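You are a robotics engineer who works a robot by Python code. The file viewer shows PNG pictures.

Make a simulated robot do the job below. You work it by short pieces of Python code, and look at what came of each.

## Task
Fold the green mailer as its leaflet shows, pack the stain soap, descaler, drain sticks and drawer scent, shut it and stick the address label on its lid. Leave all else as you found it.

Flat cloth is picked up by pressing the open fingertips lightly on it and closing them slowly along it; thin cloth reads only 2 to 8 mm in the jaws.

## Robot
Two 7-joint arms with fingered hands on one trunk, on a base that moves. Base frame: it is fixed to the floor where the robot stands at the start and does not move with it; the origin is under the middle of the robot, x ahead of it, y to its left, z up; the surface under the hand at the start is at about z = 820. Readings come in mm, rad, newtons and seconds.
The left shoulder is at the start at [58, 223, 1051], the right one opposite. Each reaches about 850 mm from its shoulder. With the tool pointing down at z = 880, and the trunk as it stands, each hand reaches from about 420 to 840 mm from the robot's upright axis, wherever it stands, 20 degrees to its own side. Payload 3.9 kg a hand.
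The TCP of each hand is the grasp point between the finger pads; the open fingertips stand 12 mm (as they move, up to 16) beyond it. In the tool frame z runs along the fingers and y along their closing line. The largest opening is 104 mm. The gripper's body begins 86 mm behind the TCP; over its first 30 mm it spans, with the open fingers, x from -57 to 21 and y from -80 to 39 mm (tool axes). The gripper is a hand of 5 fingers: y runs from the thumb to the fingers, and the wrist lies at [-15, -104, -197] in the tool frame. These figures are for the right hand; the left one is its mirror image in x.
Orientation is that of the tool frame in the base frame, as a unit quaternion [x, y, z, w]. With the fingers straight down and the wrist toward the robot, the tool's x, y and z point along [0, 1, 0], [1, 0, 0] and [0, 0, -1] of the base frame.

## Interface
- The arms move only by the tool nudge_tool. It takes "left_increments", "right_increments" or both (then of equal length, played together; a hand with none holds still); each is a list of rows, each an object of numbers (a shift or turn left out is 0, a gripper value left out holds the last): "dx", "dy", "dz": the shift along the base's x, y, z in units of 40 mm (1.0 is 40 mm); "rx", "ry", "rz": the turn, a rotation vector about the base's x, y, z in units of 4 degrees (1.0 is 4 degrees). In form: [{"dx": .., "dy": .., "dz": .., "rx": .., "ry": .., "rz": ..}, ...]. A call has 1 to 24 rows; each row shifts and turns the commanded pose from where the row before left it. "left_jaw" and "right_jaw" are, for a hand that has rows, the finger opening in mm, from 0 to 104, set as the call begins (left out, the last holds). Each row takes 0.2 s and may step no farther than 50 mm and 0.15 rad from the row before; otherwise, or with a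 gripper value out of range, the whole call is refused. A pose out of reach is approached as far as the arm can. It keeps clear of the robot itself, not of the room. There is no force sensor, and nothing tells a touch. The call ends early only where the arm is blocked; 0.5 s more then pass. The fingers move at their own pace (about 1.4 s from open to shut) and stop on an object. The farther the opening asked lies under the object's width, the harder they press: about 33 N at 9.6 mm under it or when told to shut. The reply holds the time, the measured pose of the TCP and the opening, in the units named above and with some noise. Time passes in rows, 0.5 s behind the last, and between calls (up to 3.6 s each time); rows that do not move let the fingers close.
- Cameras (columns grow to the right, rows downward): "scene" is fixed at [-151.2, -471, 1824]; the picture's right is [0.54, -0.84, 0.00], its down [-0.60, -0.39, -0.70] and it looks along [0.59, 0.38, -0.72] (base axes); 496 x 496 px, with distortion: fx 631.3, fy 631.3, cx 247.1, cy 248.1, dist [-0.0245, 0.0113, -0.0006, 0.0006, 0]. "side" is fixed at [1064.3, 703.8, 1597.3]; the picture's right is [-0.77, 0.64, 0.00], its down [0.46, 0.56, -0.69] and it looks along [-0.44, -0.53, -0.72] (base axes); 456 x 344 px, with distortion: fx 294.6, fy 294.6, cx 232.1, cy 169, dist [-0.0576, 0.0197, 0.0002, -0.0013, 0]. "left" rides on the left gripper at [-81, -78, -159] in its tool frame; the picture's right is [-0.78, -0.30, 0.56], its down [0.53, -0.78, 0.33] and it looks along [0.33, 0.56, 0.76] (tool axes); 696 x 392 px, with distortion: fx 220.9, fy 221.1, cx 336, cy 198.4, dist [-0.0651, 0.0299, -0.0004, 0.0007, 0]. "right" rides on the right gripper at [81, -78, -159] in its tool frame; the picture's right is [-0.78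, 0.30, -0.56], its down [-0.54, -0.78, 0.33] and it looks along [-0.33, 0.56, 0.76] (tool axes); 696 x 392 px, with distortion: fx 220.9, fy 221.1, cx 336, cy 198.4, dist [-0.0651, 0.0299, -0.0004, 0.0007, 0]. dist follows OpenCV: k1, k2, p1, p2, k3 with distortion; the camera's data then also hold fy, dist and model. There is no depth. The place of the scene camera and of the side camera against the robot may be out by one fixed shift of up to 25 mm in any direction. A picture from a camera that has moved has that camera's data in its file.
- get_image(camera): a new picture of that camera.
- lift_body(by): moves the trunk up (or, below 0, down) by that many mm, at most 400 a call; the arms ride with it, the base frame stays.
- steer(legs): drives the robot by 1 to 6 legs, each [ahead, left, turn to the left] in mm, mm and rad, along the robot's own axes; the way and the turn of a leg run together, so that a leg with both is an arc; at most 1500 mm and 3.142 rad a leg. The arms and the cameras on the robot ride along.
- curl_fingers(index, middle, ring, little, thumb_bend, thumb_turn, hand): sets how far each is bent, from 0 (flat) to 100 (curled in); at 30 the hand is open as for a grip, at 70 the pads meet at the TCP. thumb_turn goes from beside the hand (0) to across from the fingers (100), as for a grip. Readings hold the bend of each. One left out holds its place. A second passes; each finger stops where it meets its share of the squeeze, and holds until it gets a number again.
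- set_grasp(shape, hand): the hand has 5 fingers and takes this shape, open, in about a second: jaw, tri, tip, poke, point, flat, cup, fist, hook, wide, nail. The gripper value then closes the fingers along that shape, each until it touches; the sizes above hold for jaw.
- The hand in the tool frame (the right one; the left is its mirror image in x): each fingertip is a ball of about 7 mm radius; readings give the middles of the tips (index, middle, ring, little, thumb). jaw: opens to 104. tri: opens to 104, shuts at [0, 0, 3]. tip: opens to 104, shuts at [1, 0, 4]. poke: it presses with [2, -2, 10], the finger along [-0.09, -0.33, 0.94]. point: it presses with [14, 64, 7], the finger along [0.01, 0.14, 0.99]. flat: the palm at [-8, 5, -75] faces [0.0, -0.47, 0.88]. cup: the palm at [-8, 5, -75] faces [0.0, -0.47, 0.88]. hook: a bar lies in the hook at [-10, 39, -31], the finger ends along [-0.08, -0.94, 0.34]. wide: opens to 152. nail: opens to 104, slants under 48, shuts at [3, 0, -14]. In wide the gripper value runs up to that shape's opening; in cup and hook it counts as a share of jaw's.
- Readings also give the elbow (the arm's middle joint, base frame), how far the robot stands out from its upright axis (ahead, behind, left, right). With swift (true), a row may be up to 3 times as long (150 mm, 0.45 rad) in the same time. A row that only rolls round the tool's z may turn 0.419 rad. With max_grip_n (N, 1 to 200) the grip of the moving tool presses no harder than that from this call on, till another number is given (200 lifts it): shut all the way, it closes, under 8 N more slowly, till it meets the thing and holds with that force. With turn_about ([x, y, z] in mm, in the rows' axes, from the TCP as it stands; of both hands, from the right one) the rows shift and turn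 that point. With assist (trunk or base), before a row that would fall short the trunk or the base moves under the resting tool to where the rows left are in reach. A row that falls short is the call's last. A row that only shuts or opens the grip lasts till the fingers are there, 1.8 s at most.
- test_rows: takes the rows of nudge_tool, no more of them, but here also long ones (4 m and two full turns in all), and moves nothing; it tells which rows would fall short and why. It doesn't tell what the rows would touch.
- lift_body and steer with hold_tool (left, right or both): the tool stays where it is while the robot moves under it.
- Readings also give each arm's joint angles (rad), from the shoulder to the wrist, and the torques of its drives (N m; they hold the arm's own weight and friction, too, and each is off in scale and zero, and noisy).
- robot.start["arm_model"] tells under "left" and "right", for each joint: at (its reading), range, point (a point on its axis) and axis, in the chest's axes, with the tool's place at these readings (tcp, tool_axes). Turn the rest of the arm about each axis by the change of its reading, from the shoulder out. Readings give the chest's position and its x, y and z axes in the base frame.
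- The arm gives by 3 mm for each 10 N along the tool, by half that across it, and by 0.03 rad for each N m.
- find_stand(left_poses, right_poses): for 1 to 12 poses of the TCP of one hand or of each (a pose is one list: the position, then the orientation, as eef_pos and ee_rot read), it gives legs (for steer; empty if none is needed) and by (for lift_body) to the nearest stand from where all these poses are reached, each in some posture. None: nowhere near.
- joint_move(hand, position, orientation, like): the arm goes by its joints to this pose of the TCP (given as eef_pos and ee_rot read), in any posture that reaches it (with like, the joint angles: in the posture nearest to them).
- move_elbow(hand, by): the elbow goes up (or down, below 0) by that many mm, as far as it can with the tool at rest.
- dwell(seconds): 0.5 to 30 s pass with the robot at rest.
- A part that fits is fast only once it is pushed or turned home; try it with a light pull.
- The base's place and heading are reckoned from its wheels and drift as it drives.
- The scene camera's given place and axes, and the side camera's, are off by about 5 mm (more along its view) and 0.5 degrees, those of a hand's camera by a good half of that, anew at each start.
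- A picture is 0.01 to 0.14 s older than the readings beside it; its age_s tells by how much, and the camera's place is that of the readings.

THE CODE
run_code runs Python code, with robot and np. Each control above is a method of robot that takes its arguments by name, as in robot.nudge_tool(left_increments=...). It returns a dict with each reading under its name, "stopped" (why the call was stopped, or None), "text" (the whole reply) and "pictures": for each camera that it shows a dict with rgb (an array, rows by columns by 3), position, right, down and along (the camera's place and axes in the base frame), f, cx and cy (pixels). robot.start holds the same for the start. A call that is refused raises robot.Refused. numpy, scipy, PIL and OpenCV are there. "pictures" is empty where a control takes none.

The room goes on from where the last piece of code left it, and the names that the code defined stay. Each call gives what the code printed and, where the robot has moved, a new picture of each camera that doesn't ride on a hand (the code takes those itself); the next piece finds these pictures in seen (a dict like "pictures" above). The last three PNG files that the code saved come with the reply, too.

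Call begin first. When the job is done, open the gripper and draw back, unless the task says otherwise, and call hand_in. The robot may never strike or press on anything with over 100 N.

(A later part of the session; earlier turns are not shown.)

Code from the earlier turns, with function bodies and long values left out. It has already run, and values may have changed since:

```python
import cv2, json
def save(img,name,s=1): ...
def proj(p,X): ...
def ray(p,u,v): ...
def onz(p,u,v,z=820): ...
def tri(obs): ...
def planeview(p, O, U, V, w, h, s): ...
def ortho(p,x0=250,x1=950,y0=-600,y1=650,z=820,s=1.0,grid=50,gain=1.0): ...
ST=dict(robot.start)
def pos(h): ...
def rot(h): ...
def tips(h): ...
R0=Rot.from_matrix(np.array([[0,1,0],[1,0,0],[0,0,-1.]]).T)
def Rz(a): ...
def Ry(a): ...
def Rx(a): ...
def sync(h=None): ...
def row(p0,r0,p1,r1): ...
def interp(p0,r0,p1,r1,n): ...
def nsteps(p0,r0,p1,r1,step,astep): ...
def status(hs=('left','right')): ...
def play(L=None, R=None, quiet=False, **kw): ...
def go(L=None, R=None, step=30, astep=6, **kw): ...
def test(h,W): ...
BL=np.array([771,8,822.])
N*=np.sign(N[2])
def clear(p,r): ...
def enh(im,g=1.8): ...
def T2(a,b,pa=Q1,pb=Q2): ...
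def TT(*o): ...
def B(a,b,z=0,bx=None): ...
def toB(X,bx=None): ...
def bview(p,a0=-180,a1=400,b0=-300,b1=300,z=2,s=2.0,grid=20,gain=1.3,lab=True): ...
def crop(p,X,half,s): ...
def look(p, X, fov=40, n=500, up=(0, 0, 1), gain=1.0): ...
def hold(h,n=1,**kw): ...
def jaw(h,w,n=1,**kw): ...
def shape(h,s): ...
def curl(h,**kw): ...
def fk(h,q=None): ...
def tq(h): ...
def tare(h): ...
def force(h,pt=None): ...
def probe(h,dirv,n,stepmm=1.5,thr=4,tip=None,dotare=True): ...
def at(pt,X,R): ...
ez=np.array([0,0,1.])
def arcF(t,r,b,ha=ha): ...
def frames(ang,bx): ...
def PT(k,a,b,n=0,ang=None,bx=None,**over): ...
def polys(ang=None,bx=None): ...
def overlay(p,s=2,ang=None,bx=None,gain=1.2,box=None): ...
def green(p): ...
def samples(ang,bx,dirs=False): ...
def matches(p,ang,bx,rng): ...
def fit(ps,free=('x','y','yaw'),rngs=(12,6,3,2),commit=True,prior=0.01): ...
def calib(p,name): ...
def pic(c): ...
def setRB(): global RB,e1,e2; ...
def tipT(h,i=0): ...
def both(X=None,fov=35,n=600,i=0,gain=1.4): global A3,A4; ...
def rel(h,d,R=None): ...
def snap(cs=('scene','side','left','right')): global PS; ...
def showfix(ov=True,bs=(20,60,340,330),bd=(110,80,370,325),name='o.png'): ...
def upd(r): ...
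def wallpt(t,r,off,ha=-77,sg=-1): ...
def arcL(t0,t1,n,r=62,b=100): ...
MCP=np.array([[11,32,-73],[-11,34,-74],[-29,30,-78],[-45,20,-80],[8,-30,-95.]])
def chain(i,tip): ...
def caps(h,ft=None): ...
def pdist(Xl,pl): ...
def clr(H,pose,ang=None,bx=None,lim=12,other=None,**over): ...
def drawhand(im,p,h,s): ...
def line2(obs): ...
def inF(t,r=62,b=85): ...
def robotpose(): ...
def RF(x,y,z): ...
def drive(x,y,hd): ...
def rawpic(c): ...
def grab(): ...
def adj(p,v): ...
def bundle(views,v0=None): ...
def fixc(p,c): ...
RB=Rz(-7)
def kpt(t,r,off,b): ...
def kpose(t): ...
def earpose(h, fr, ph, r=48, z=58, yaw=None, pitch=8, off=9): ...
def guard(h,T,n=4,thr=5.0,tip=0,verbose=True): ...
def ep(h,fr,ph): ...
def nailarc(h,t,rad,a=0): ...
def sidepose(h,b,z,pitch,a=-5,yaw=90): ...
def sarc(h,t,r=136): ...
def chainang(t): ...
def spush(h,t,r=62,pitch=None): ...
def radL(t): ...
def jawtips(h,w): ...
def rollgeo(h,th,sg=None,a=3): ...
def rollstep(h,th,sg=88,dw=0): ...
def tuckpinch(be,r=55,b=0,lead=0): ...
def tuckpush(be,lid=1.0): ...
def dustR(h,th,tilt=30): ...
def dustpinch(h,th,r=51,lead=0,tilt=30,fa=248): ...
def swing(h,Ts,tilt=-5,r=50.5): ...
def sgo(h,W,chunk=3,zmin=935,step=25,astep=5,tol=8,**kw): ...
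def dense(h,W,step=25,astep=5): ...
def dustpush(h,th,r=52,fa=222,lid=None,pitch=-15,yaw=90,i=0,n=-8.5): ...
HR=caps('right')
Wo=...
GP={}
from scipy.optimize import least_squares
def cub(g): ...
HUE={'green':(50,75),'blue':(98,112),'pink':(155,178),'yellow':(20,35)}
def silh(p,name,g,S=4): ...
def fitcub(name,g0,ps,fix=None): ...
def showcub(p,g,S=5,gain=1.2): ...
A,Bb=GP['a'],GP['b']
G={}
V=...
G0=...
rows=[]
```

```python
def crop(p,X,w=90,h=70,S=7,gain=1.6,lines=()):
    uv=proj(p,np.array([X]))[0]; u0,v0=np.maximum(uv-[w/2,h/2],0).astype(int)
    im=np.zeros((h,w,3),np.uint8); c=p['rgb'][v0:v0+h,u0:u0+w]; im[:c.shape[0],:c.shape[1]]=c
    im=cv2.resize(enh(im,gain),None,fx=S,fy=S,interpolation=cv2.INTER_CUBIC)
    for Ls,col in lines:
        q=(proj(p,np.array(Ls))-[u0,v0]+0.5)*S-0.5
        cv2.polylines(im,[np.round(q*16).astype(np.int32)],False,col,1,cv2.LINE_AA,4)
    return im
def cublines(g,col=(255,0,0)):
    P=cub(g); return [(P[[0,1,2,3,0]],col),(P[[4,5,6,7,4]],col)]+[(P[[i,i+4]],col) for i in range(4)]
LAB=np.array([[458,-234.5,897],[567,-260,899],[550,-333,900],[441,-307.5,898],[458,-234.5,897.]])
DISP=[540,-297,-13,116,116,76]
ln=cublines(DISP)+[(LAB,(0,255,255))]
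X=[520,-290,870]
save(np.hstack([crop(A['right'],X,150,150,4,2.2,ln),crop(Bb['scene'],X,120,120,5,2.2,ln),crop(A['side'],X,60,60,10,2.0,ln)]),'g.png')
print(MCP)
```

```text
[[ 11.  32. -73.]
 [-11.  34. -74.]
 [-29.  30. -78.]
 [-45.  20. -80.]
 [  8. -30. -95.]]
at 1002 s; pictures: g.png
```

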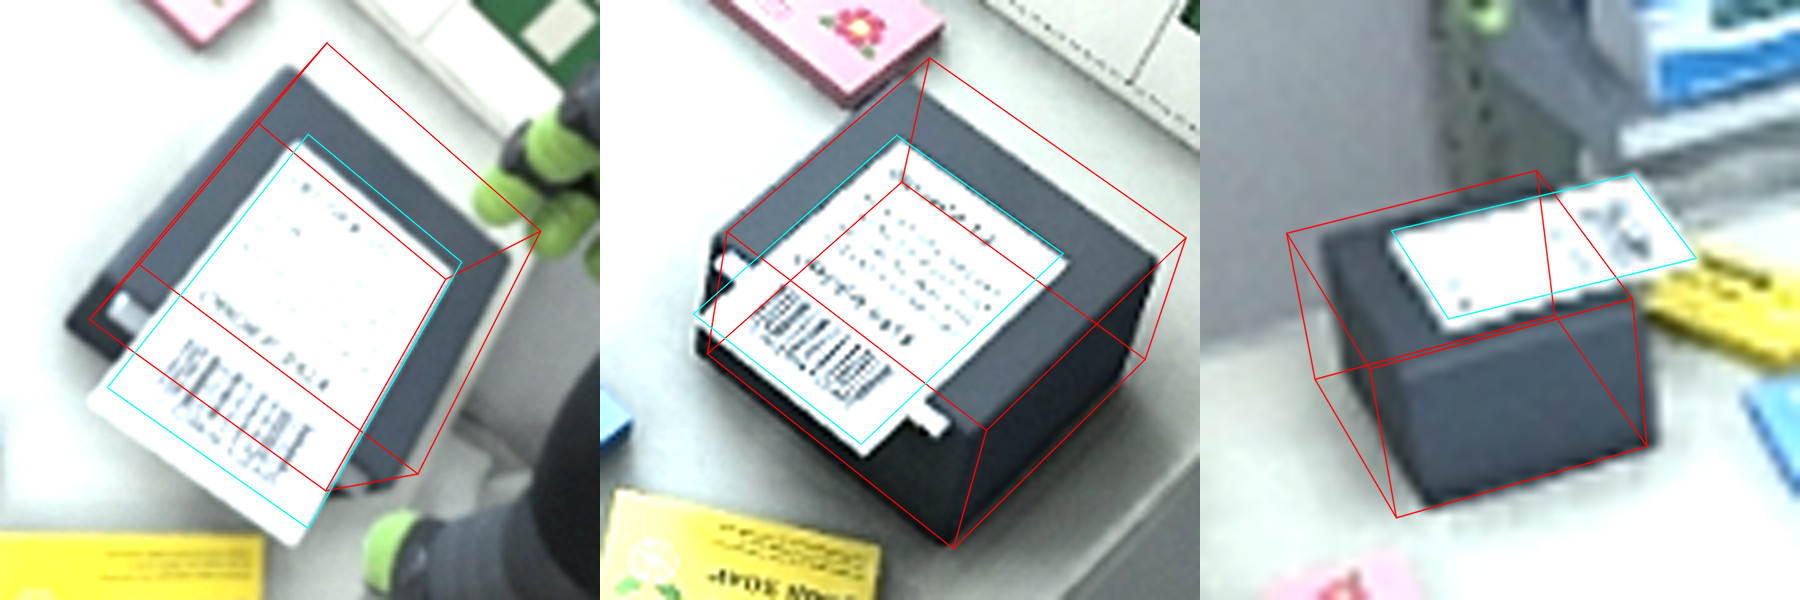

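```python
DISP=[531,-294,-13,108,116,76]
LABC=[500,-284.5,-13.2,114,77,3,896]
G['green'][5]=13; G['pink']=np.array([670,-172,-104.8,110,56,13.]); G['blue'][5]=15
def boxd(g,X):
    z0=g[6] if len(g)>6 else 820
    q=Rz(-g[2]).apply(X-[g[0],g[1],z0+g[5]/2]); d=np.abs(q)-np.array(g[3:6])/2
    return np.linalg.norm(np.maximum(d,0),axis=1)+np.minimum(d.max(1),0)
def clrc(H,pose,lim=15,skip=()):
    X=pose[1].apply(H[0])+pose[0]; out={}
    obs=dict(G); obs.update(disp=DISP,label=LABC)
    for k,g in obs.items():
        if k in skip: continue
        d=boxd(g,X)-H[1]; i=d.argmin()
        if d[i]<lim: out[k]=(int(round(d[i])),str(H[2][i]))
    d=(X-BL)@N*np.sign((np.array([400,-100,900])-BL)@N)-H[1]; m=(X[:,1]<60)&(X[:,2]<1110)
    if m.any() and d[m].min()<lim: out['leaflet']=(int(d[m].min()),str(np.array(H[2])[m][d[m].argmin()]))
    d=X[:,2]-820-H[1]
    if d.min()<lim: out['table']=(int(round(d.min())),str(H[2][d.argmin()]))
    return out
shape('right','point'); hold('right',3); print(np.array(ST['right_fingertips']))
HR=caps('right'); Rk=Rz(0)*Ry(-15)*R0; ix=tipT('right',0)
WK=[at(ix,X,Rk) for X in ([390,-290,930],[395,-300,856],[452,-301,854],[453,-301,830],[410,-303,830],[415,-303,860],[390,-290,930])]
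for w in dense('right',WK,15,10): 
    c=clrc(HR,w)
    if c: print(w[0]+w[1].apply(ix),c)
print(test('right',WK)['text'][:200])
```

```text
[[ 14.1  63.2  -0.3]
 [ -9.5  -6.9 -58.1]
 [-24.9  -9.8 -63.5]
 [-36.7  -9.9 -66.6]
 [ 18.5  30.9 -27.2]]
[ 395. -300.  856.] {'yellow': (12, 'ix2')}
[ 409.2 -300.2  855.5] {'yellow': (12, 'ix2')}
[ 423.5 -300.5  855. ] {'yellow': (11, 'ix2')}
[ 437.8 -300.8  854.5] {'yellow': (11, 'ix2'), 'label': (8, 'ix0')}
[ 452. -301.  854.] {'yellow': (13, 'ix2'), 'disp': (14, 'ix2'), 'label': (-2, 'ix0')}
[ 452.5 -301.   842. ] {'yellow': (5, 'ix2'), 'disp': (14, 'ix2'), 'label': (6, 'ix0')}
[ 453. -301.  830.] {'yellow': (0, 'th1'), 'disp': (13, 'ix2'), 'label': (15, 'ix0'), 'table': (3, 'ix2')}
[ 438.7 -301.7  830. ] {'yellow': (-9, 'ix2'), 'table': (3, 'ix2')}
[ 424.3 -302.3  830. ] {'yellow': (-14, 'ix2'), 'table': (3, 'ix2')}
[ 410. -303.  830.] {'yellow': (-14, 'ix2'), 'table': (3, 'ix2')}
[ 411.7 -303.   840. ] {'yellow': (-4, 'ix2'), 'table': (13, 'ix2')}
[ 413.3 -303.   850. ] {'yellow': (6, 'ix2')}
every row is in reach
right fingertips at the last pose, as now bent (base frame): [[389.0, -290.0, 930.0], [307.0, -315.0, 968.0], [302.0, -330.0, 972.0], [301.0, -342.0, 976.0], [351.0, -286.0, 948.
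at 1007 s; pictures: scene, side
```

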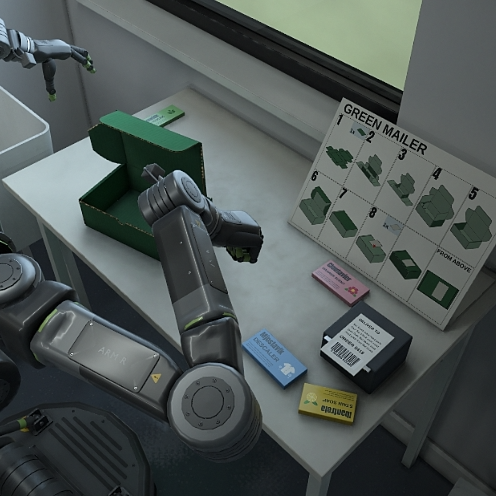

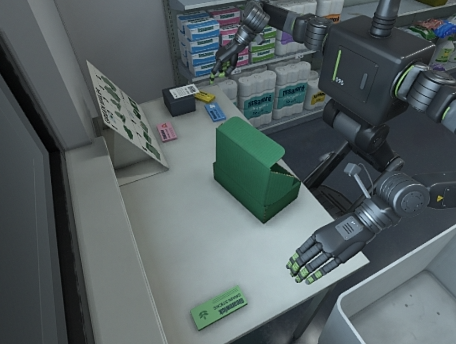

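```python
shape('right','tip'); hold('right',2); print(np.array(ST['right_fingertips']),ST['right_bend'])
curl('right',index=24,thumb_bend=22); print(np.array(ST['right_fingertips']),ST['right_bend'])
HR=caps('right')
g=G['yellow']; Ry_=Rz(g[2]+180)*Rx(-25)*R0
Pg=at(np.array([0.5,0,3.5]),[g[0],g[1],829.5],Ry_)
WY=[(Pg[0]+[-35,-5,110],Ry_),(Pg[0]+[-12,-3,35],Ry_),Pg]
for w in dense('right',WY,20,10)[-9:]: print(w[0],clrc(HR,w,20))
print(test('right',WY)['text'][:200])
Rb=RB*Rz(90)*Rx(-25)*R0
WB=[(B(-110,-160,150),Rb),(B(-45,-10,125),Rb),(B(-10,0,95),Rb),(B(0,0,50),Rb),at(np.array([0.5,0,3.5]),B(2,0,13),Rb)]
for w in WB: print(toB(w[0]),clr(HR,w,lim=20))
print(test('right',WY+[WY[0]]+WB)['text'][:200])
```

```text
[[ -0.6  58.7   2.4]
 [ -8.9  -4.1 -48.8]
 [-25.2  -7.7 -56.2]
 [-36.7  -7.5 -61.8]
 [ -0.1 -60.5  -0.1]] [31.0, 93.0, 95.0, 96.0, 32.0, 97.0]
[[  6.6  66.8  -1.2]
 [ -8.9  -4.1 -48.8]
 [-25.4  -6.5 -54.6]
 [-36.7  -7.5 -61.8]
 [ -0.6 -66.4  -0.8]] [24.0, 93.0, 95.0, 96.0, 26.0, 97.0]
[ 379.3 -256.   955.3] {}
[ 374.3 -272.4  949.1] {}
[ 369.2 -288.7  942.9] {}
[ 375.  -288.2  924.1] {}
[ 380.7 -287.7  905.4] {}
[ 386.5 -287.2  886.6] {}
[ 392.2 -286.7  867.9] {}
[ 398.2 -285.2  850.4] {'yellow': (15, 'th2')}
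[ 404.2 -283.7  832.9] {'blue': (18, 'ix2'), 'yellow': (10, 'ix1'), 'label': (18, 'li1'), 'table': (4, 'ix2')}
every row is in reach
right fingertips at the last pose, as now bent (base frame): [[375.0, -223.0, 831.0], [394.0, -292.0, 881.0], [406.0, -291.0, 894.0], [413.0, -289.0, 905.0], [425.0, -346.0, 834.
[-110. -160.  150.] {}
[-45. -10. 125.] {}
[-10.   0.  95.] {'tuck': (20, 'flange')}
[ 0.  0. 50.] {'tuck': (19, 'wrist')}
[ 1.  -0.  16.4] {'floor': (5, 'ix2'), 'table': (8, 'ix2')}
every row is in reach
right fingertips at the last pose, as now bent (base frame): [[587.0, 336.0, 835.0], [583.0, 265.0, 884.0], [595.0, 263.0, 897.0], [603.0, 262.0, 908.0], [596.0, 204.0, 838.0]]
at 1012 s; pictures: scene, side
```

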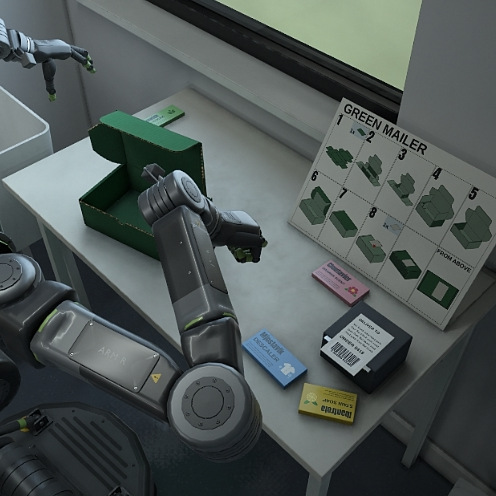

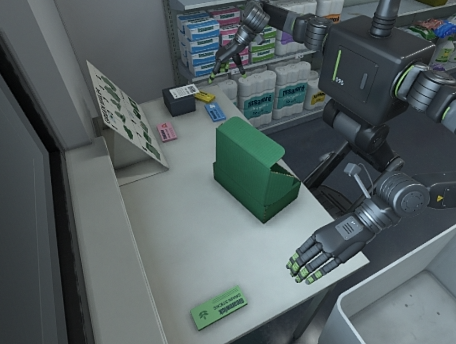

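```python
ok=sgo('right',[(np.array([390,-200,1000.]),Rz(55)*R0),WY[0],WY[1]],chunk=8,astep=6); status(('right',))
snap(); GP['c']=dict(PS)
p=PS['right']; ln=cublines(G['yellow'])+cublines(G['blue'])+cublines(LABC,(0,255,255))
save(crop(p,[405,-283,840],330,250,4,1.5,ln),'r.png')
```

```text
right pos [ 389.7 -285.9  867.1] err [-2.5  0.8 -0.8] aerr [0.  0.3 0.2] w 118.1 elbow [ 124.3 -242.1 1152.2] q [1.38, 1.49, -1.68, 1.11, 2.41, -1.58, -2.71]
at 1023 s; pictures: scene, side, r.png
```

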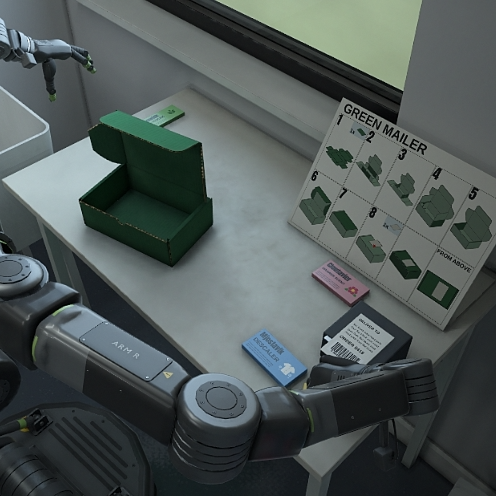

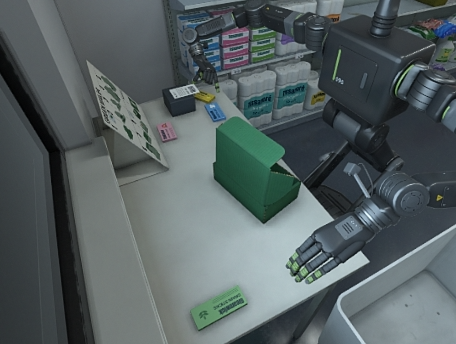

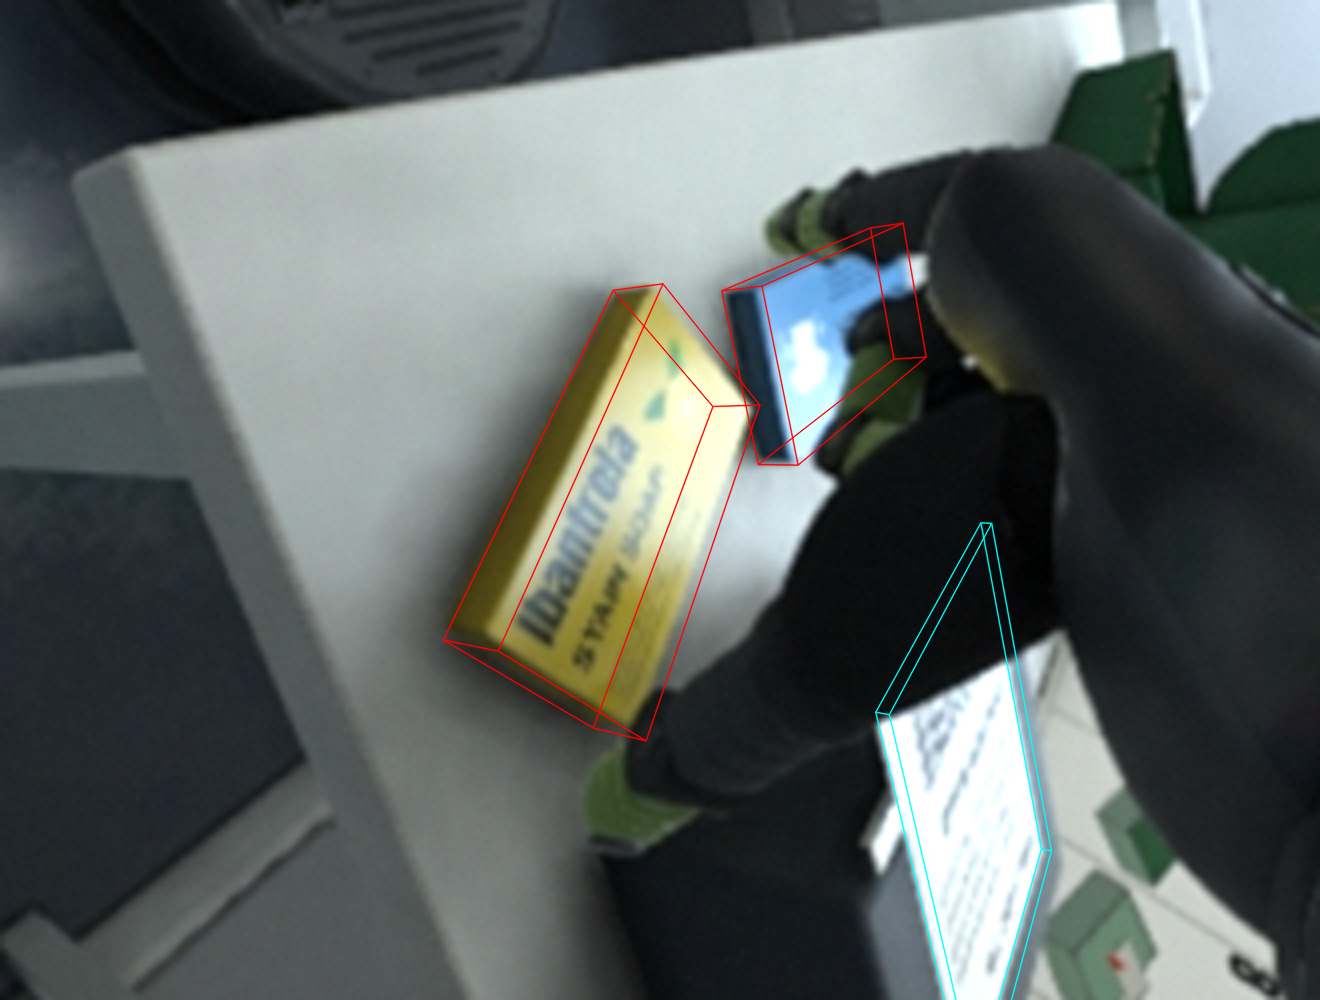

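```python
G['yellow'][5]=15.5
ok=sgo('right',[(Pg[0]+[0.5,0,-1],Ry_)],chunk=4,step=12)
jaw('right',85,4,max_grip_n=14); hold('right',4); print(ST['right_grip_width'],tips('right')[[0,4]],np.array(ST['right_fingertips'])[[0,4]])
ok=sgo('right',[(Pg[0]+[-3,0,10],Ry_),(Pg[0]+[-18,-3,35],Ry_)],chunk=4,step=10); print(ST['right_grip_width'])
p=pic('right'); save(crop(p,pos('right'),330,250,4,1.5),'r.png')
```

```text
94.9 [[ 386.7 -233.8  830.7]
 [ 422.1 -334.3  831.7]] [[  0.   52.1   3.7]
 [ -0.5 -54.4   3.1]]
94.9
at 1032 s; pictures: scene, side, r.png
```

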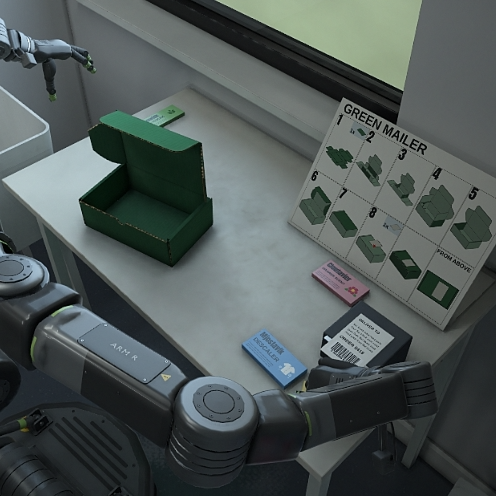

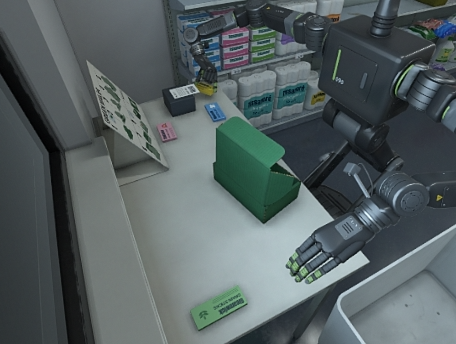

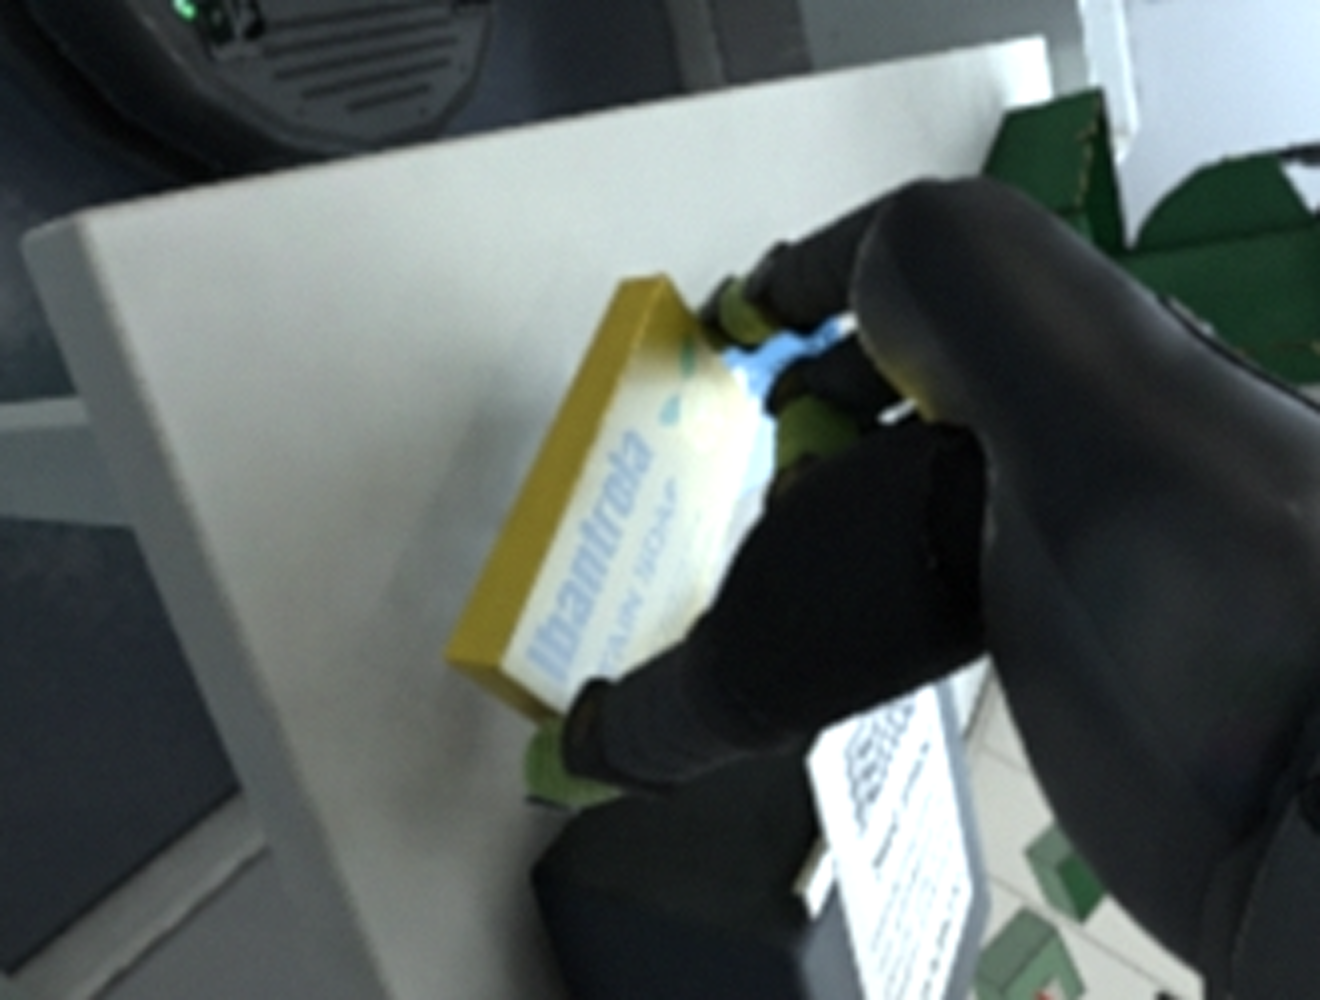

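```python
fit([GP['c']['scene'],GP['c']['side']],('x','y','yaw','lid','DL','DR','tuck'),(6,4,2)); setRB()
Rb=RB*Rz(90)*Rx(-25)*R0; tp=np.array([0,-1,3.5])
W=[(np.array([385,-230,885.]),Ry_),(np.array([440,-80,905.]),Rb),(B(-60,-190,120),Rb),(B(-42,-5,118),Rb),at(tp,B(-8,0,95),Rb),at(tp,B(3,0,55),Rb),at(tp,B(4,0,24),Rb)]
HR=caps('right')
for w in dense('right',W,30,10):
    c=clr(HR,w,lim=15); c.update(clrc(HR,w,15,skip=('yellow',)))
    if c: print(toB(w[0]),c)
ok=sgo('right',W,chunk=8,step=22); status(('right',))
tare('right'); probe('right',-ez,7,2,thr=2.5,tip=0,dotare=False)
p=pic('right'); save(crop(p,pos('right'),330,250,4,1.5),'r.png')
```

```text
fit n [305, 287] med 0.44 c [595.4 267.4 820. ] yaw 1.32 {'lid': (np.float64(10.2), 53), 'DL': (np.float64(60.6), 21), 'DR': (np.float64(53.0), 35), 'tuck': (np.float64(69.0), 66)} {'pitch': 0, 'roll': 0}
[ 2.5  1.  27.2] {'floor': (14, 'ix2')}
right pos [598.3 268.9 847.4] err [0.4 0.4 0.2] aerr [ 0.1  0.  -0. ] w 95.4 elbow [ 390.1 -101.9 1091.7] q [1.41, 0.52, -1.69, 1.78, 1.27, -0.63, -0.55]
cmd [ 2.5  1.  25.2] err [-1.9 -1.5  1.1] tip [ 1.6 52.6 22.1] F [ 1.4  2.  -1.9]
cmd [ 2.5  1.  23.2] err [-1.6 -0.1 -0.2] tip [ 2.  53.9 18.8] F [ 0.2  0.3 -0.2]
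cmd [ 2.5  1.  21.2] err [-1.6  1.1  1. ] tip [ 2.  55.1 18. ] F [ 0.5  1.1 -1. ]
cmd [ 2.5  1.  19.2] err [-1.9 -0.1  1.2] tip [ 1.7 54.  16.2] F [-0.4 -0.  -0.1]
cmd [ 2.5  1.  17.2] err [-0.5 -0.3  1.1] tip [ 3.1 53.7 14.1] F [0.1 0.3 0.8]
cmd [ 2.5  1.  15.2] err [-1.6  0.7  2.1] tip [ 2.4 54.6 14.2] F [ 0.8 -0.2  3. ]
at 1050 s; pictures: scene, side, r.png
```

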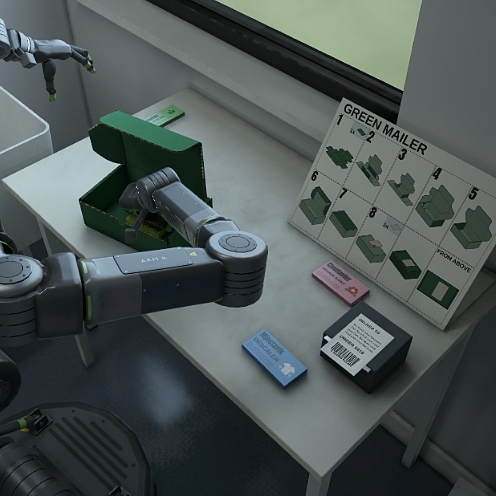

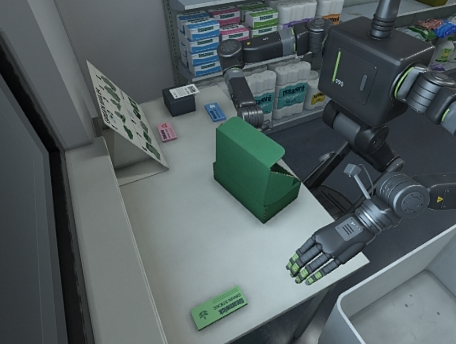

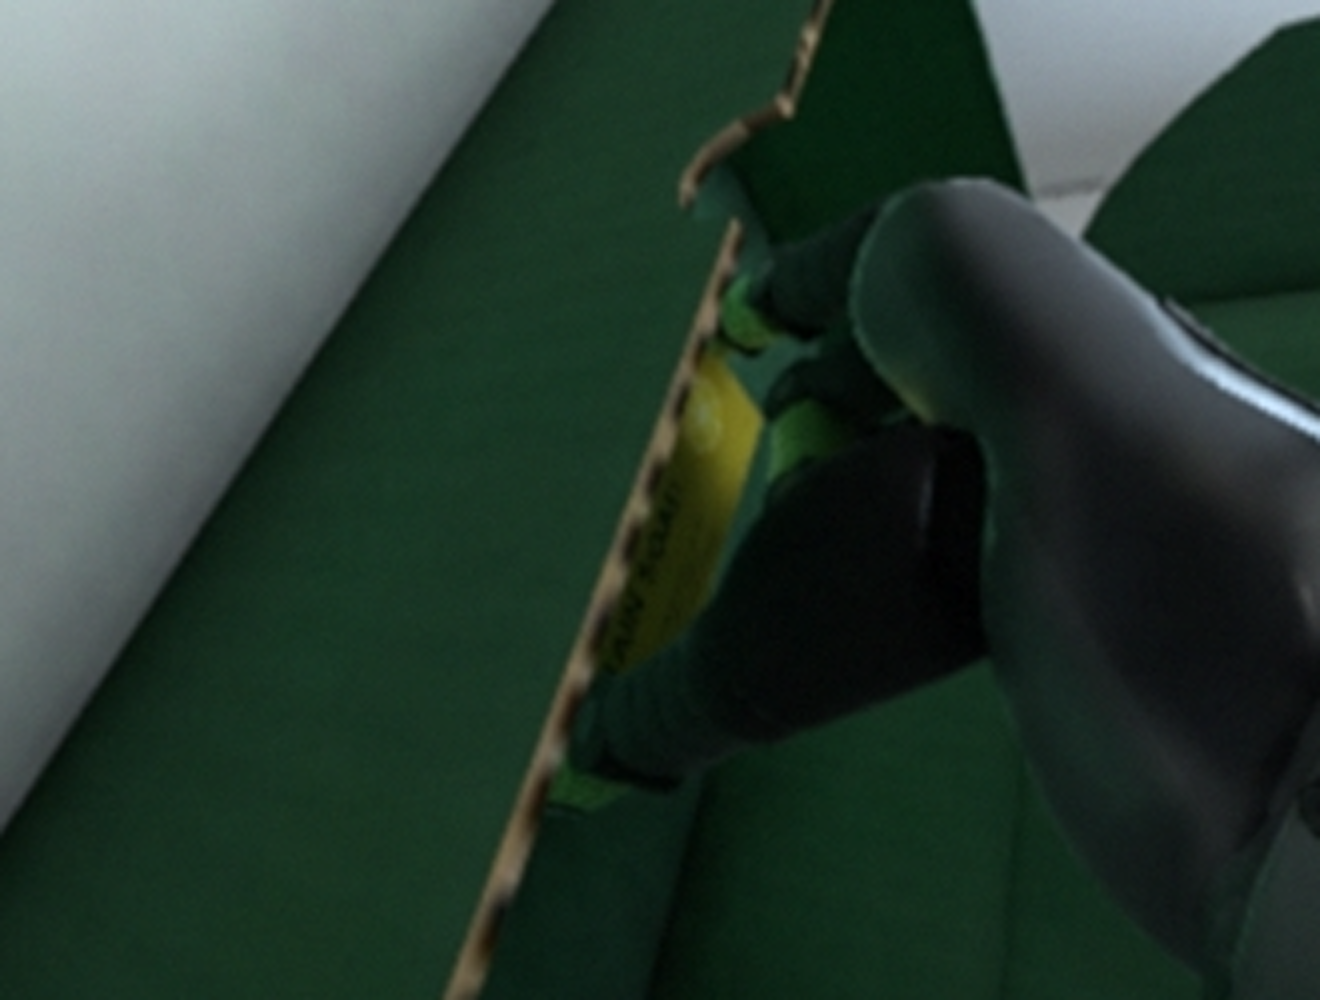

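```python
jaw('right',104,3); print(ST['right_grip_width'])
ok=sgo('right',[at(tp,B(3,0,55),Rb),at(tp,B(-8,0,98),Rb),(B(-45,-10,122),Rb),(B(-85,-190,150),RB*Rz(60)*Rx(-12)*R0)],chunk=8,step=25)
del G['yellow']
shape('right','tri'); jaw('right',80,3); print(np.array(ST['right_fingertips']))
g=G['blue']; Rg=Rz(g[2]+90)*R0; tq_=np.array([0,0,3.])
Pg=at(tq_,[g[0],g[1],829.5],Rg); HR=caps('right')
WG=[(Pg[0]+[0,40,120],Rg),(Pg[0]+[0,0,40],Rg),Pg]
for w in dense('right',WG,20,10)[-7:]: print(w[0],clrc(HR,w,20))
ok=sgo('right',WG[:2],chunk=8,astep=6); status(('right',))
snap(); p=PS['right']; save(crop(p,[g[0],g[1],840],330,250,4,1.5,cublines(G['blue'])),'r.png')
save(look(PS['scene'],B(0,0,60),fov=14,n=700,gain=2.2),'s.png')
```

```text
100.9
[[  8.   47.1   4.5]
 [ -8.7  47.3   3.9]
 [-24.7  -7.4 -56.7]
 [-35.9  -8.3 -62.1]
 [  0.5 -48.9   3.4]]
[ 435.5 -121.5  936.5] {}
[ 435.5 -129.5  920.5] {}
[ 435.5 -137.5  904.5] {}
[ 435.5 -145.5  888.5] {}
[ 435.5 -153.5  872.5] {}
[ 435.5 -153.5  852.5] {'blue': (15, 'ix2')}
[ 435.5 -153.5  832.5] {'blue': (11, 'ix2'), 'table': (1, 'ix2')}
right pos [ 433.4 -154.4  874.3] err [-2.1 -0.9  1.8] aerr [ 0.6 -0.1  0.1] w 81.2 elbow [  54.5 -235.8 1158.1] q [1.4, 1.71, -1.67, 2.23, 0.85, -0.85, 0.98]
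at 1071 s; pictures: scene, side, r.png, s.png
```

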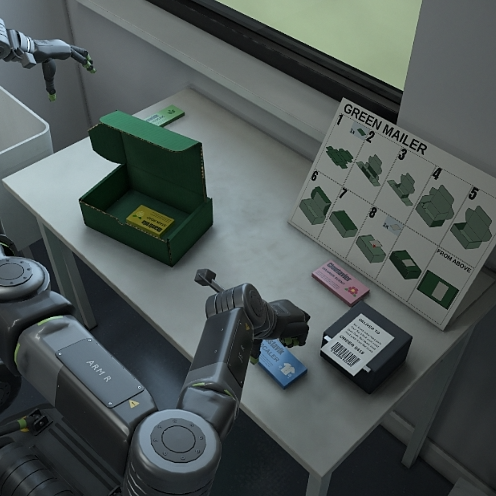

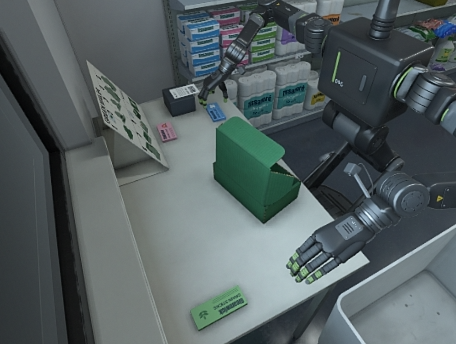

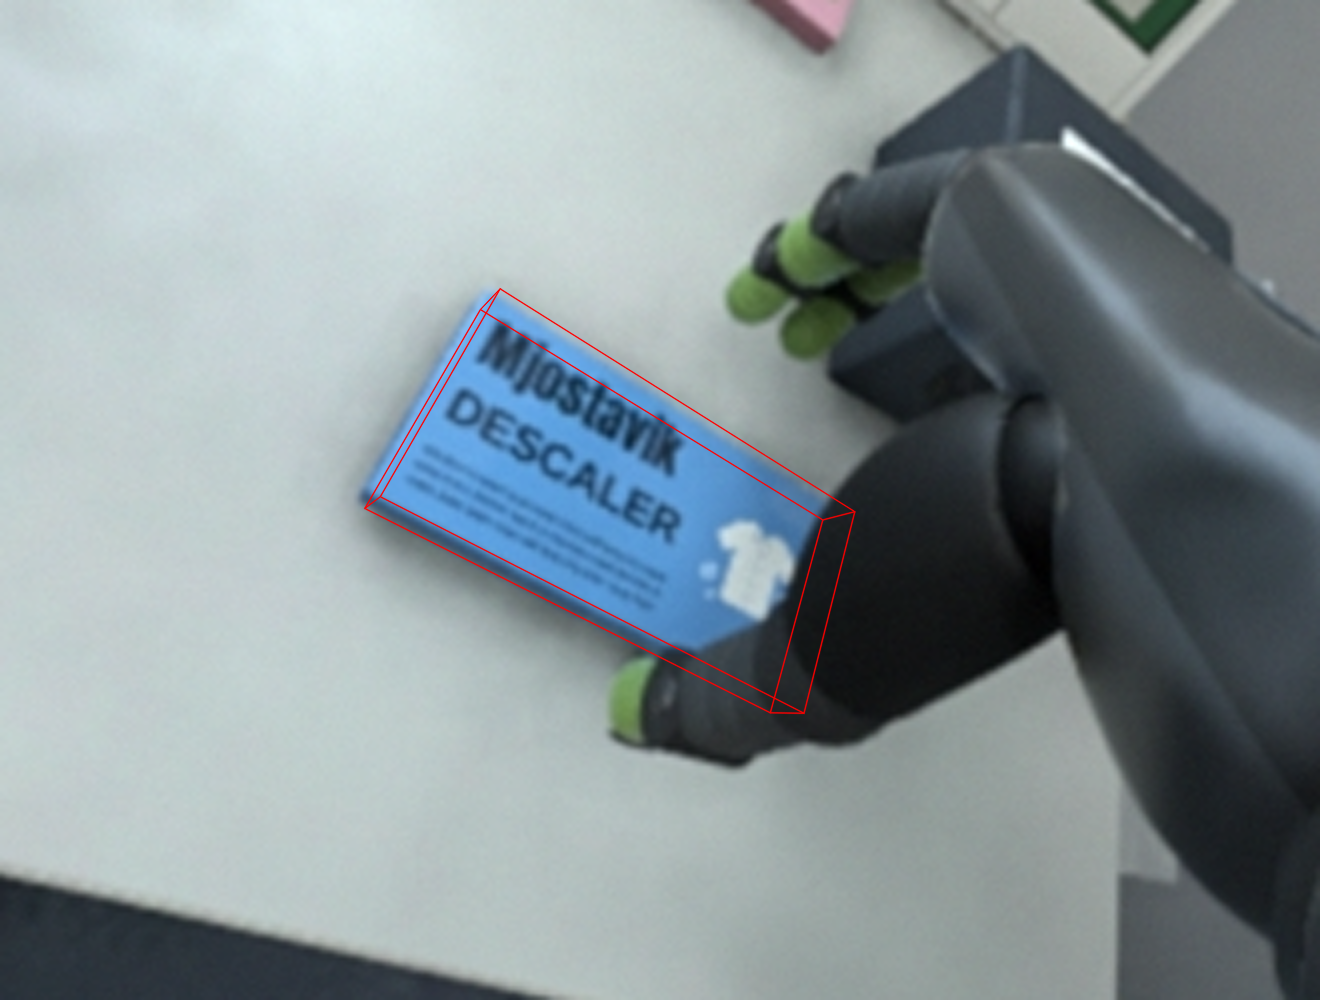

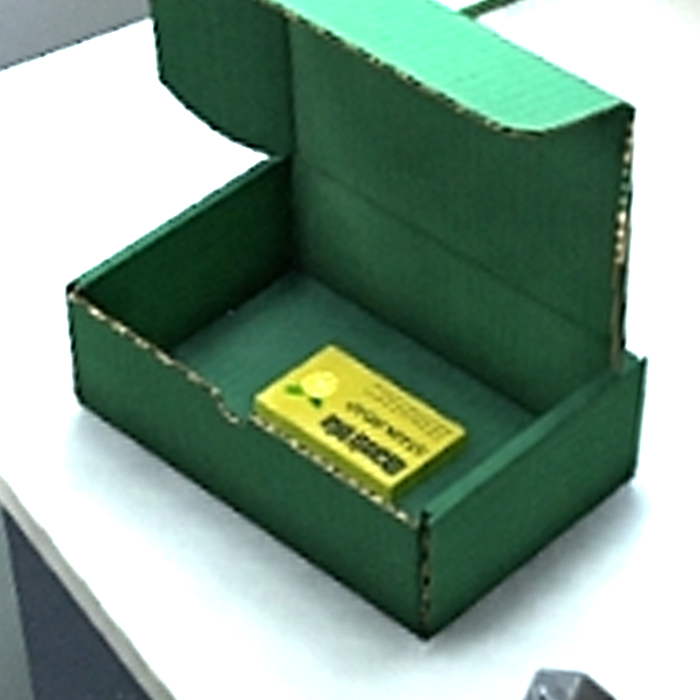

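```python
Pg=(Pg[0]+[1.5,3,-0.5],Rg)
ok=sgo('right',[Pg],chunk=4,step=14)
jaw('right',48,4,max_grip_n=15); hold('right',4); print(ST['right_grip_width'],tips('right')[[0,1,4]])
zg=pos('right')[2]-820
ok=sgo('right',[(Pg[0]+[0,5,45],Rg)],chunk=4,step=12); print(ST['right_grip_width'],zg)
p=pic('right'); a=crop(p,pos('right'),330,250,2.4,1.5)
def carry_in(h,zb,zg,a=3,b=0,start=None):
    sgn=1 if h=='left' else -1; Rb=RB*R0
    return [(B(-90,sgn*200,zg+100),RB*Rz(-sgn*10)*R0),(B(-52,b,zg+97),Rb),(B(-14,b,max(zg+82,zb+zg+25)),Rb),(B(a,b,max(zg+55,zb+zg+16)),Rb),(B(a,b,zb+zg+9),Rb)]
W=carry_in('right',18.5,zg); HR=caps('right')
for w in dense('right',W,25,10):
    c=clr(HR,w,lim=15)
    if c: print(toB(w[0]),c)
print(test('right',W)['text'][:100])
save(a,'r.png')
```

```text
51.5 [[ 468.  -151.   828.7]
 [ 462.6 -167.6  829.5]
 [ 400.6 -138.4  830.4]]
51.1 13.0
[ 3.  0. 68.] {'lid': (12, 'mi0')}
[ 3.   0.  54.2] {'lid': (14, 'mi0')}
[ 3.   0.  40.5] {'K': (14, 'mi0')}
every row is in reach
right fingertips at the last pose, as now bent (base frame): [[627.0, 277.0, 8
at 1079 s; pictures: scene, side, r.png
```

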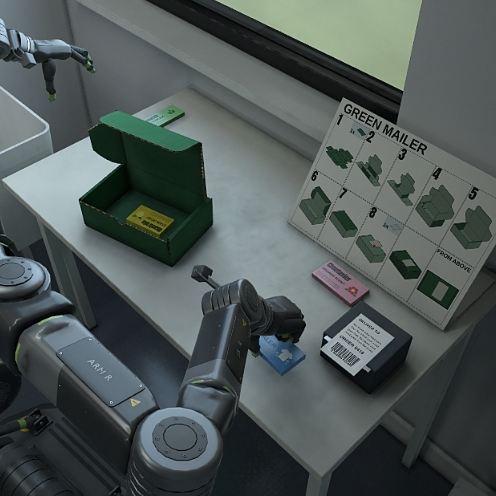

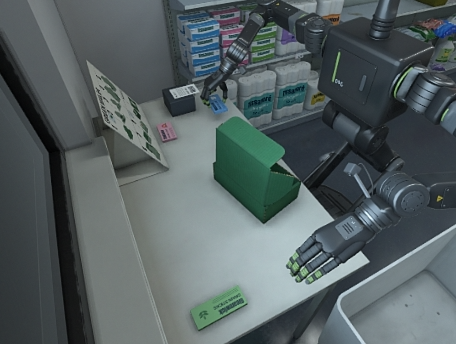

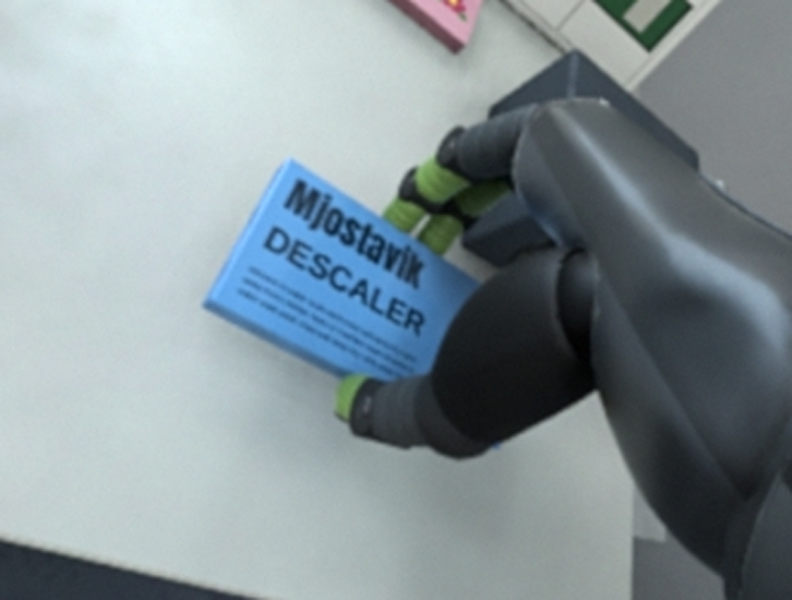

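```python
ok=sgo('right',W,chunk=8,step=22); status(('right',))
tare('right'); probe('right',-ez,8,1.8,thr=2.5,tip=0,dotare=False)
p=pic('right'); save(crop(p,pos('right'),330,250,3,1.8),'r.png')
```

```text
right pos [594.7 267.2 861.6] err [-3.7 -0.3  1.1] aerr [0.4 0.2 0.1] w 51.3 elbow [ 418.5  -45.7 1081.4] q [1.41, 0.33, -1.62, 1.86, 0.7, -1.4, 1.45]
cmd [ 3.   0.  38.7] err [-1.5  0.3  0.8] tip [32.8  9.6 35.8] F [ 0.2 -0.   0. ]
cmd [ 3.   0.  36.9] err [-2.5  0.7  1.1] tip [31.8 10.1 34.3] F [-0.5 -0.3  1. ]
cmd [ 3.   0.  35.1] err [-3.3  0.6  2. ] tip [31.  10.1 33.4] F [-0.5  0.1  0.9]
cmd [ 3.   0.  33.3] err [-3.4 -0.1  3.3] tip [30.9  9.3 32.9] F [-0.5 -0.3  0.8]
cmd [ 3.   0.  31.5] err [-1.5 -0.2  1.7] tip [32.8  9.1 29.5] F [-0.2 -0.3  0.2]
cmd [ 3.   0.  29.7] err [-2.   0.7  2.5] tip [32.3 10.1 28.5] F [ 1.3  0.6 -0.3]
cmd [ 3.   0.  27.9] err [-2.8  1.8  2.9] tip [31. 10. 27.] F [ 0.1 -0.3  4.5]
at 1096 s; pictures: scene, side, r.png
```

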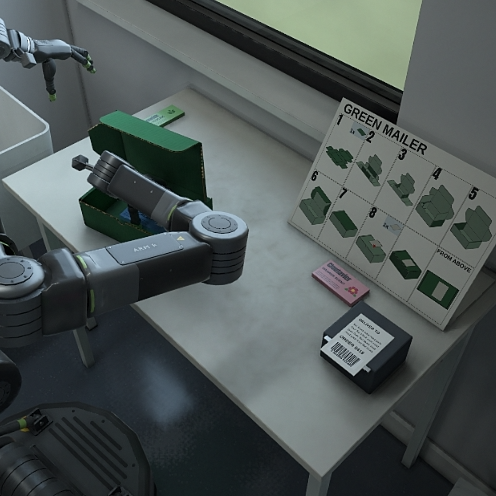

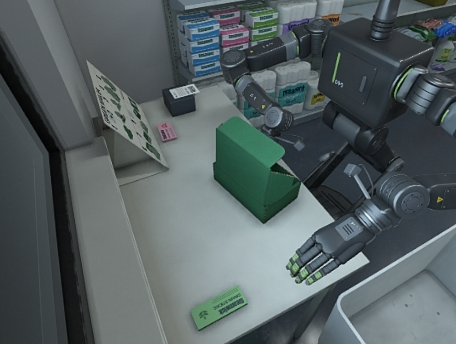

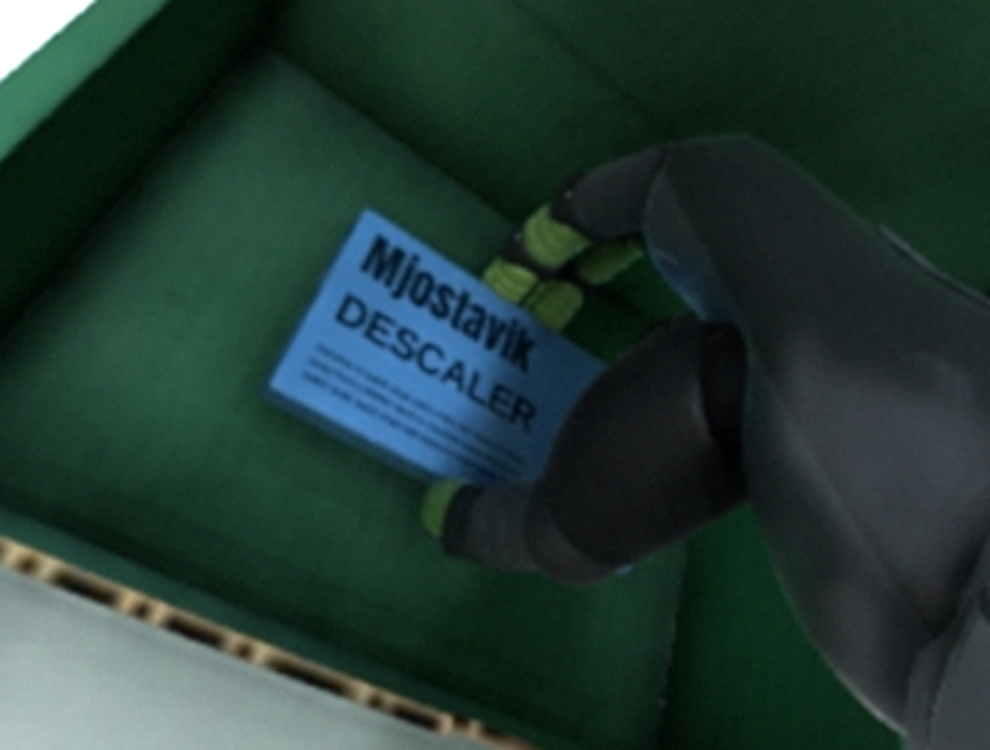

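```python
jaw('right',68,3)
Rb=RB*R0
ok=sgo('right',[(B(2,0,66),Rb),(B(-14,0,98),Rb),(B(-55,-10,115),Rb),(B(-90,-200,150),RB*Rz(10)*R0),(np.array([520,-60,990.]),Rz(0)*R0)],chunk=8,step=25)
del G['blue']
shape('left','tri'); jaw('left',78,3)
g=G['green']; Rg=Rz(g[2]-90)*R0
Pg=at(np.array([0,0,3.]),[g[0],g[1],828.5],Rg)
WG=[(np.array([800,540,950.]),Rz(-60)*R0),(Pg[0]+[0,0,45],Rg),Pg]
print(test('left',WG)['text'][:500])
r=robot.find_stand(left_poses=[list(w[0])+list(w[1].as_quat()) for w in WG]); print(r['text'][:400])
print(ST['chest position'],ST['stands out'])
```

```text
left hand would fall short: row 2, 3 (row 2: the arm is stretched; short by 112.0 mm and 0.541 rad; no clear posture reaches the last pose from here; it does with the base 200.0 mm ahead and 0.0 to the left and the trunk moved by -150.0; with assist the robot looks for a place from which the rows are in reach)
left fingertips at the last pose, as now bent (base frame): [[909.0, 452.0, 828.0], [927.0, 450.0, 828.0], [953.0, 497.0, 887.0], [965.0, 496.0, 893.0], [937.0, 542.0, 829.0]]
legs: [[225.0, 75.0, 0.0]]
by: -100.0
[119.3, 311.4, 1158.8] [626.0, 382.0, 598.0, 610.0]
at 1108 s; pictures: scene, side
```

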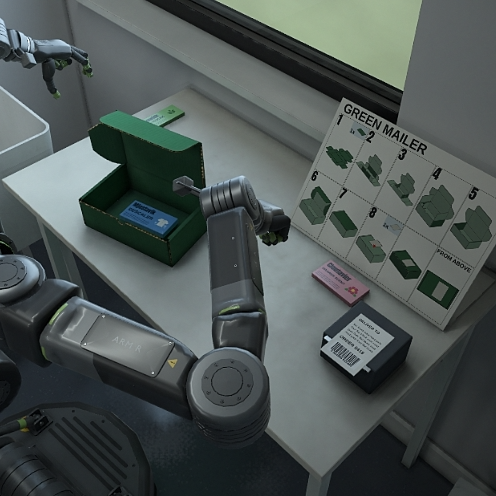

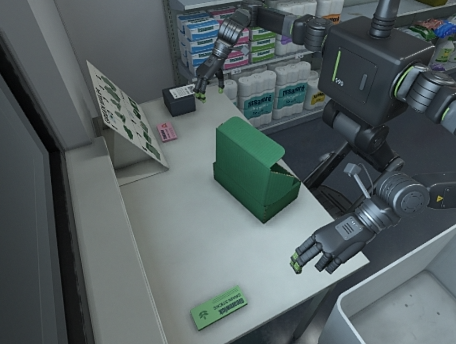

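```python
for lean in (25,35,45):
  for off in (0,-35):
    Rg=Rz(g[2]-90)*Rx(lean)*R0
    c=np.array([g[0],g[1],828.5])+Rz(g[2]).apply([off,0,0])
    Pg=at(np.array([0,0,3.]),c,Rg)
    r=robot.find_stand(left_poses=[list(w[0])+list(w[1].as_quat()) for w in [(Pg[0]+[-15,0,35],Rg),Pg]])
    print(lean,off,'wrist',Pg[0]+Rg.apply([15,-104,-197]),r['text'].replace('\n',' ')[:100])
```

```text
25 0 wrist [ 879.9  613.1 1016.1] legs: [[150.0, 75.0, 0.0]] by: -100.0
25 -35 wrist [ 845.6  620.1 1016.1] legs: [[150.0, 0.0, 0.0]] by: -100.0
35 0 wrist [ 849.   619.4 1000.9] legs: [[150.0, 0.0, 0.0]] by: -100.0
35 -35 wrist [ 814.8  626.5 1000.9] legs: [[150.0, 75.0, 0.0]] by: 0.0
45 0 wrist [821.2 625.2 980.5] legs: [[150.0, 75.0, 0.0]] by: 0.0
45 -35 wrist [787.  632.3 980.5] legs: [[75.0, 0.0, 0.0]] by: -100.0
at 1108 s; pictures: scene, side
```

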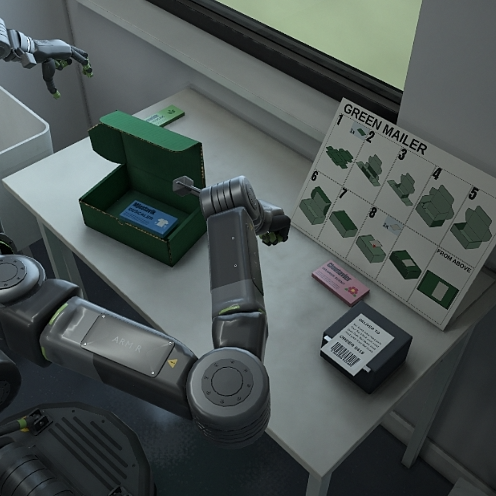

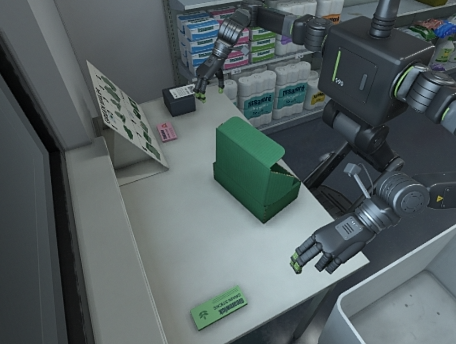

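```python
upd(robot.steer(legs=[[0,0,float(np.radians(-25))]],hold_tool='left')); print(ST['stopped'],ST['robot x, y, heading']); sync(); status()
print(ST['chest position'])
for lean in (15,25):
    Rg=Rz(g[2]-90)*Rx(lean)*R0
    Pg=at(np.array([0,0,3.]),[g[0],g[1],828.5],Rg)
    print(lean,test('left',[(np.array([820,540,940.]),Rz(-60)*Rx(10)*R0),(Pg[0]+[-15,0,35],Rg),Pg])['text'][:330])
```

```text
None [136.5, 308.1, -0.582]
left pos [ 743.6  598.6 1000.2] err [0. 0. 0.] aerr [0. 0. 0.] w 76.3 elbow [ 342.5  802.9 1127.1] q [1.81, 2.02, -1.63, 2.04, 1.2, -0.86, 0.44]
right pos [ 322.9 -185.1  995.2] err [0. 0. 0.] aerr [0. 0. 0.] w 68.9 elbow [ -75.2 -198.9 1153.6] q [1.63, 1.38, -1.43, 2.17, 1.26, -1.18, 0.71]
[122.1, 318.1, 1151.7]
15 left hand would fall short: row 2, 3 (row 2: the arm is stretched; short by 6.0 mm and 0.035 rad; the last pose is in reach with the trunk moved by -100.0 mm; with assist the robot looks for a place from which the rows are in reach)
left fingertips at the last pose, as now bent (base frame): [[911.0, 452.0, 825.0], [928.0, 448.0
25 every row is in reach
left fingertips at the last pose, as now bent (base frame): [[912.0, 452.0, 823.0], [928.0, 448.0, 831.0], [929.0, 502.0, 891.0], [937.0, 501.0, 902.0], [939.0, 541.0, 828.0]]
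at 1112 s; pictures: scene, side
```

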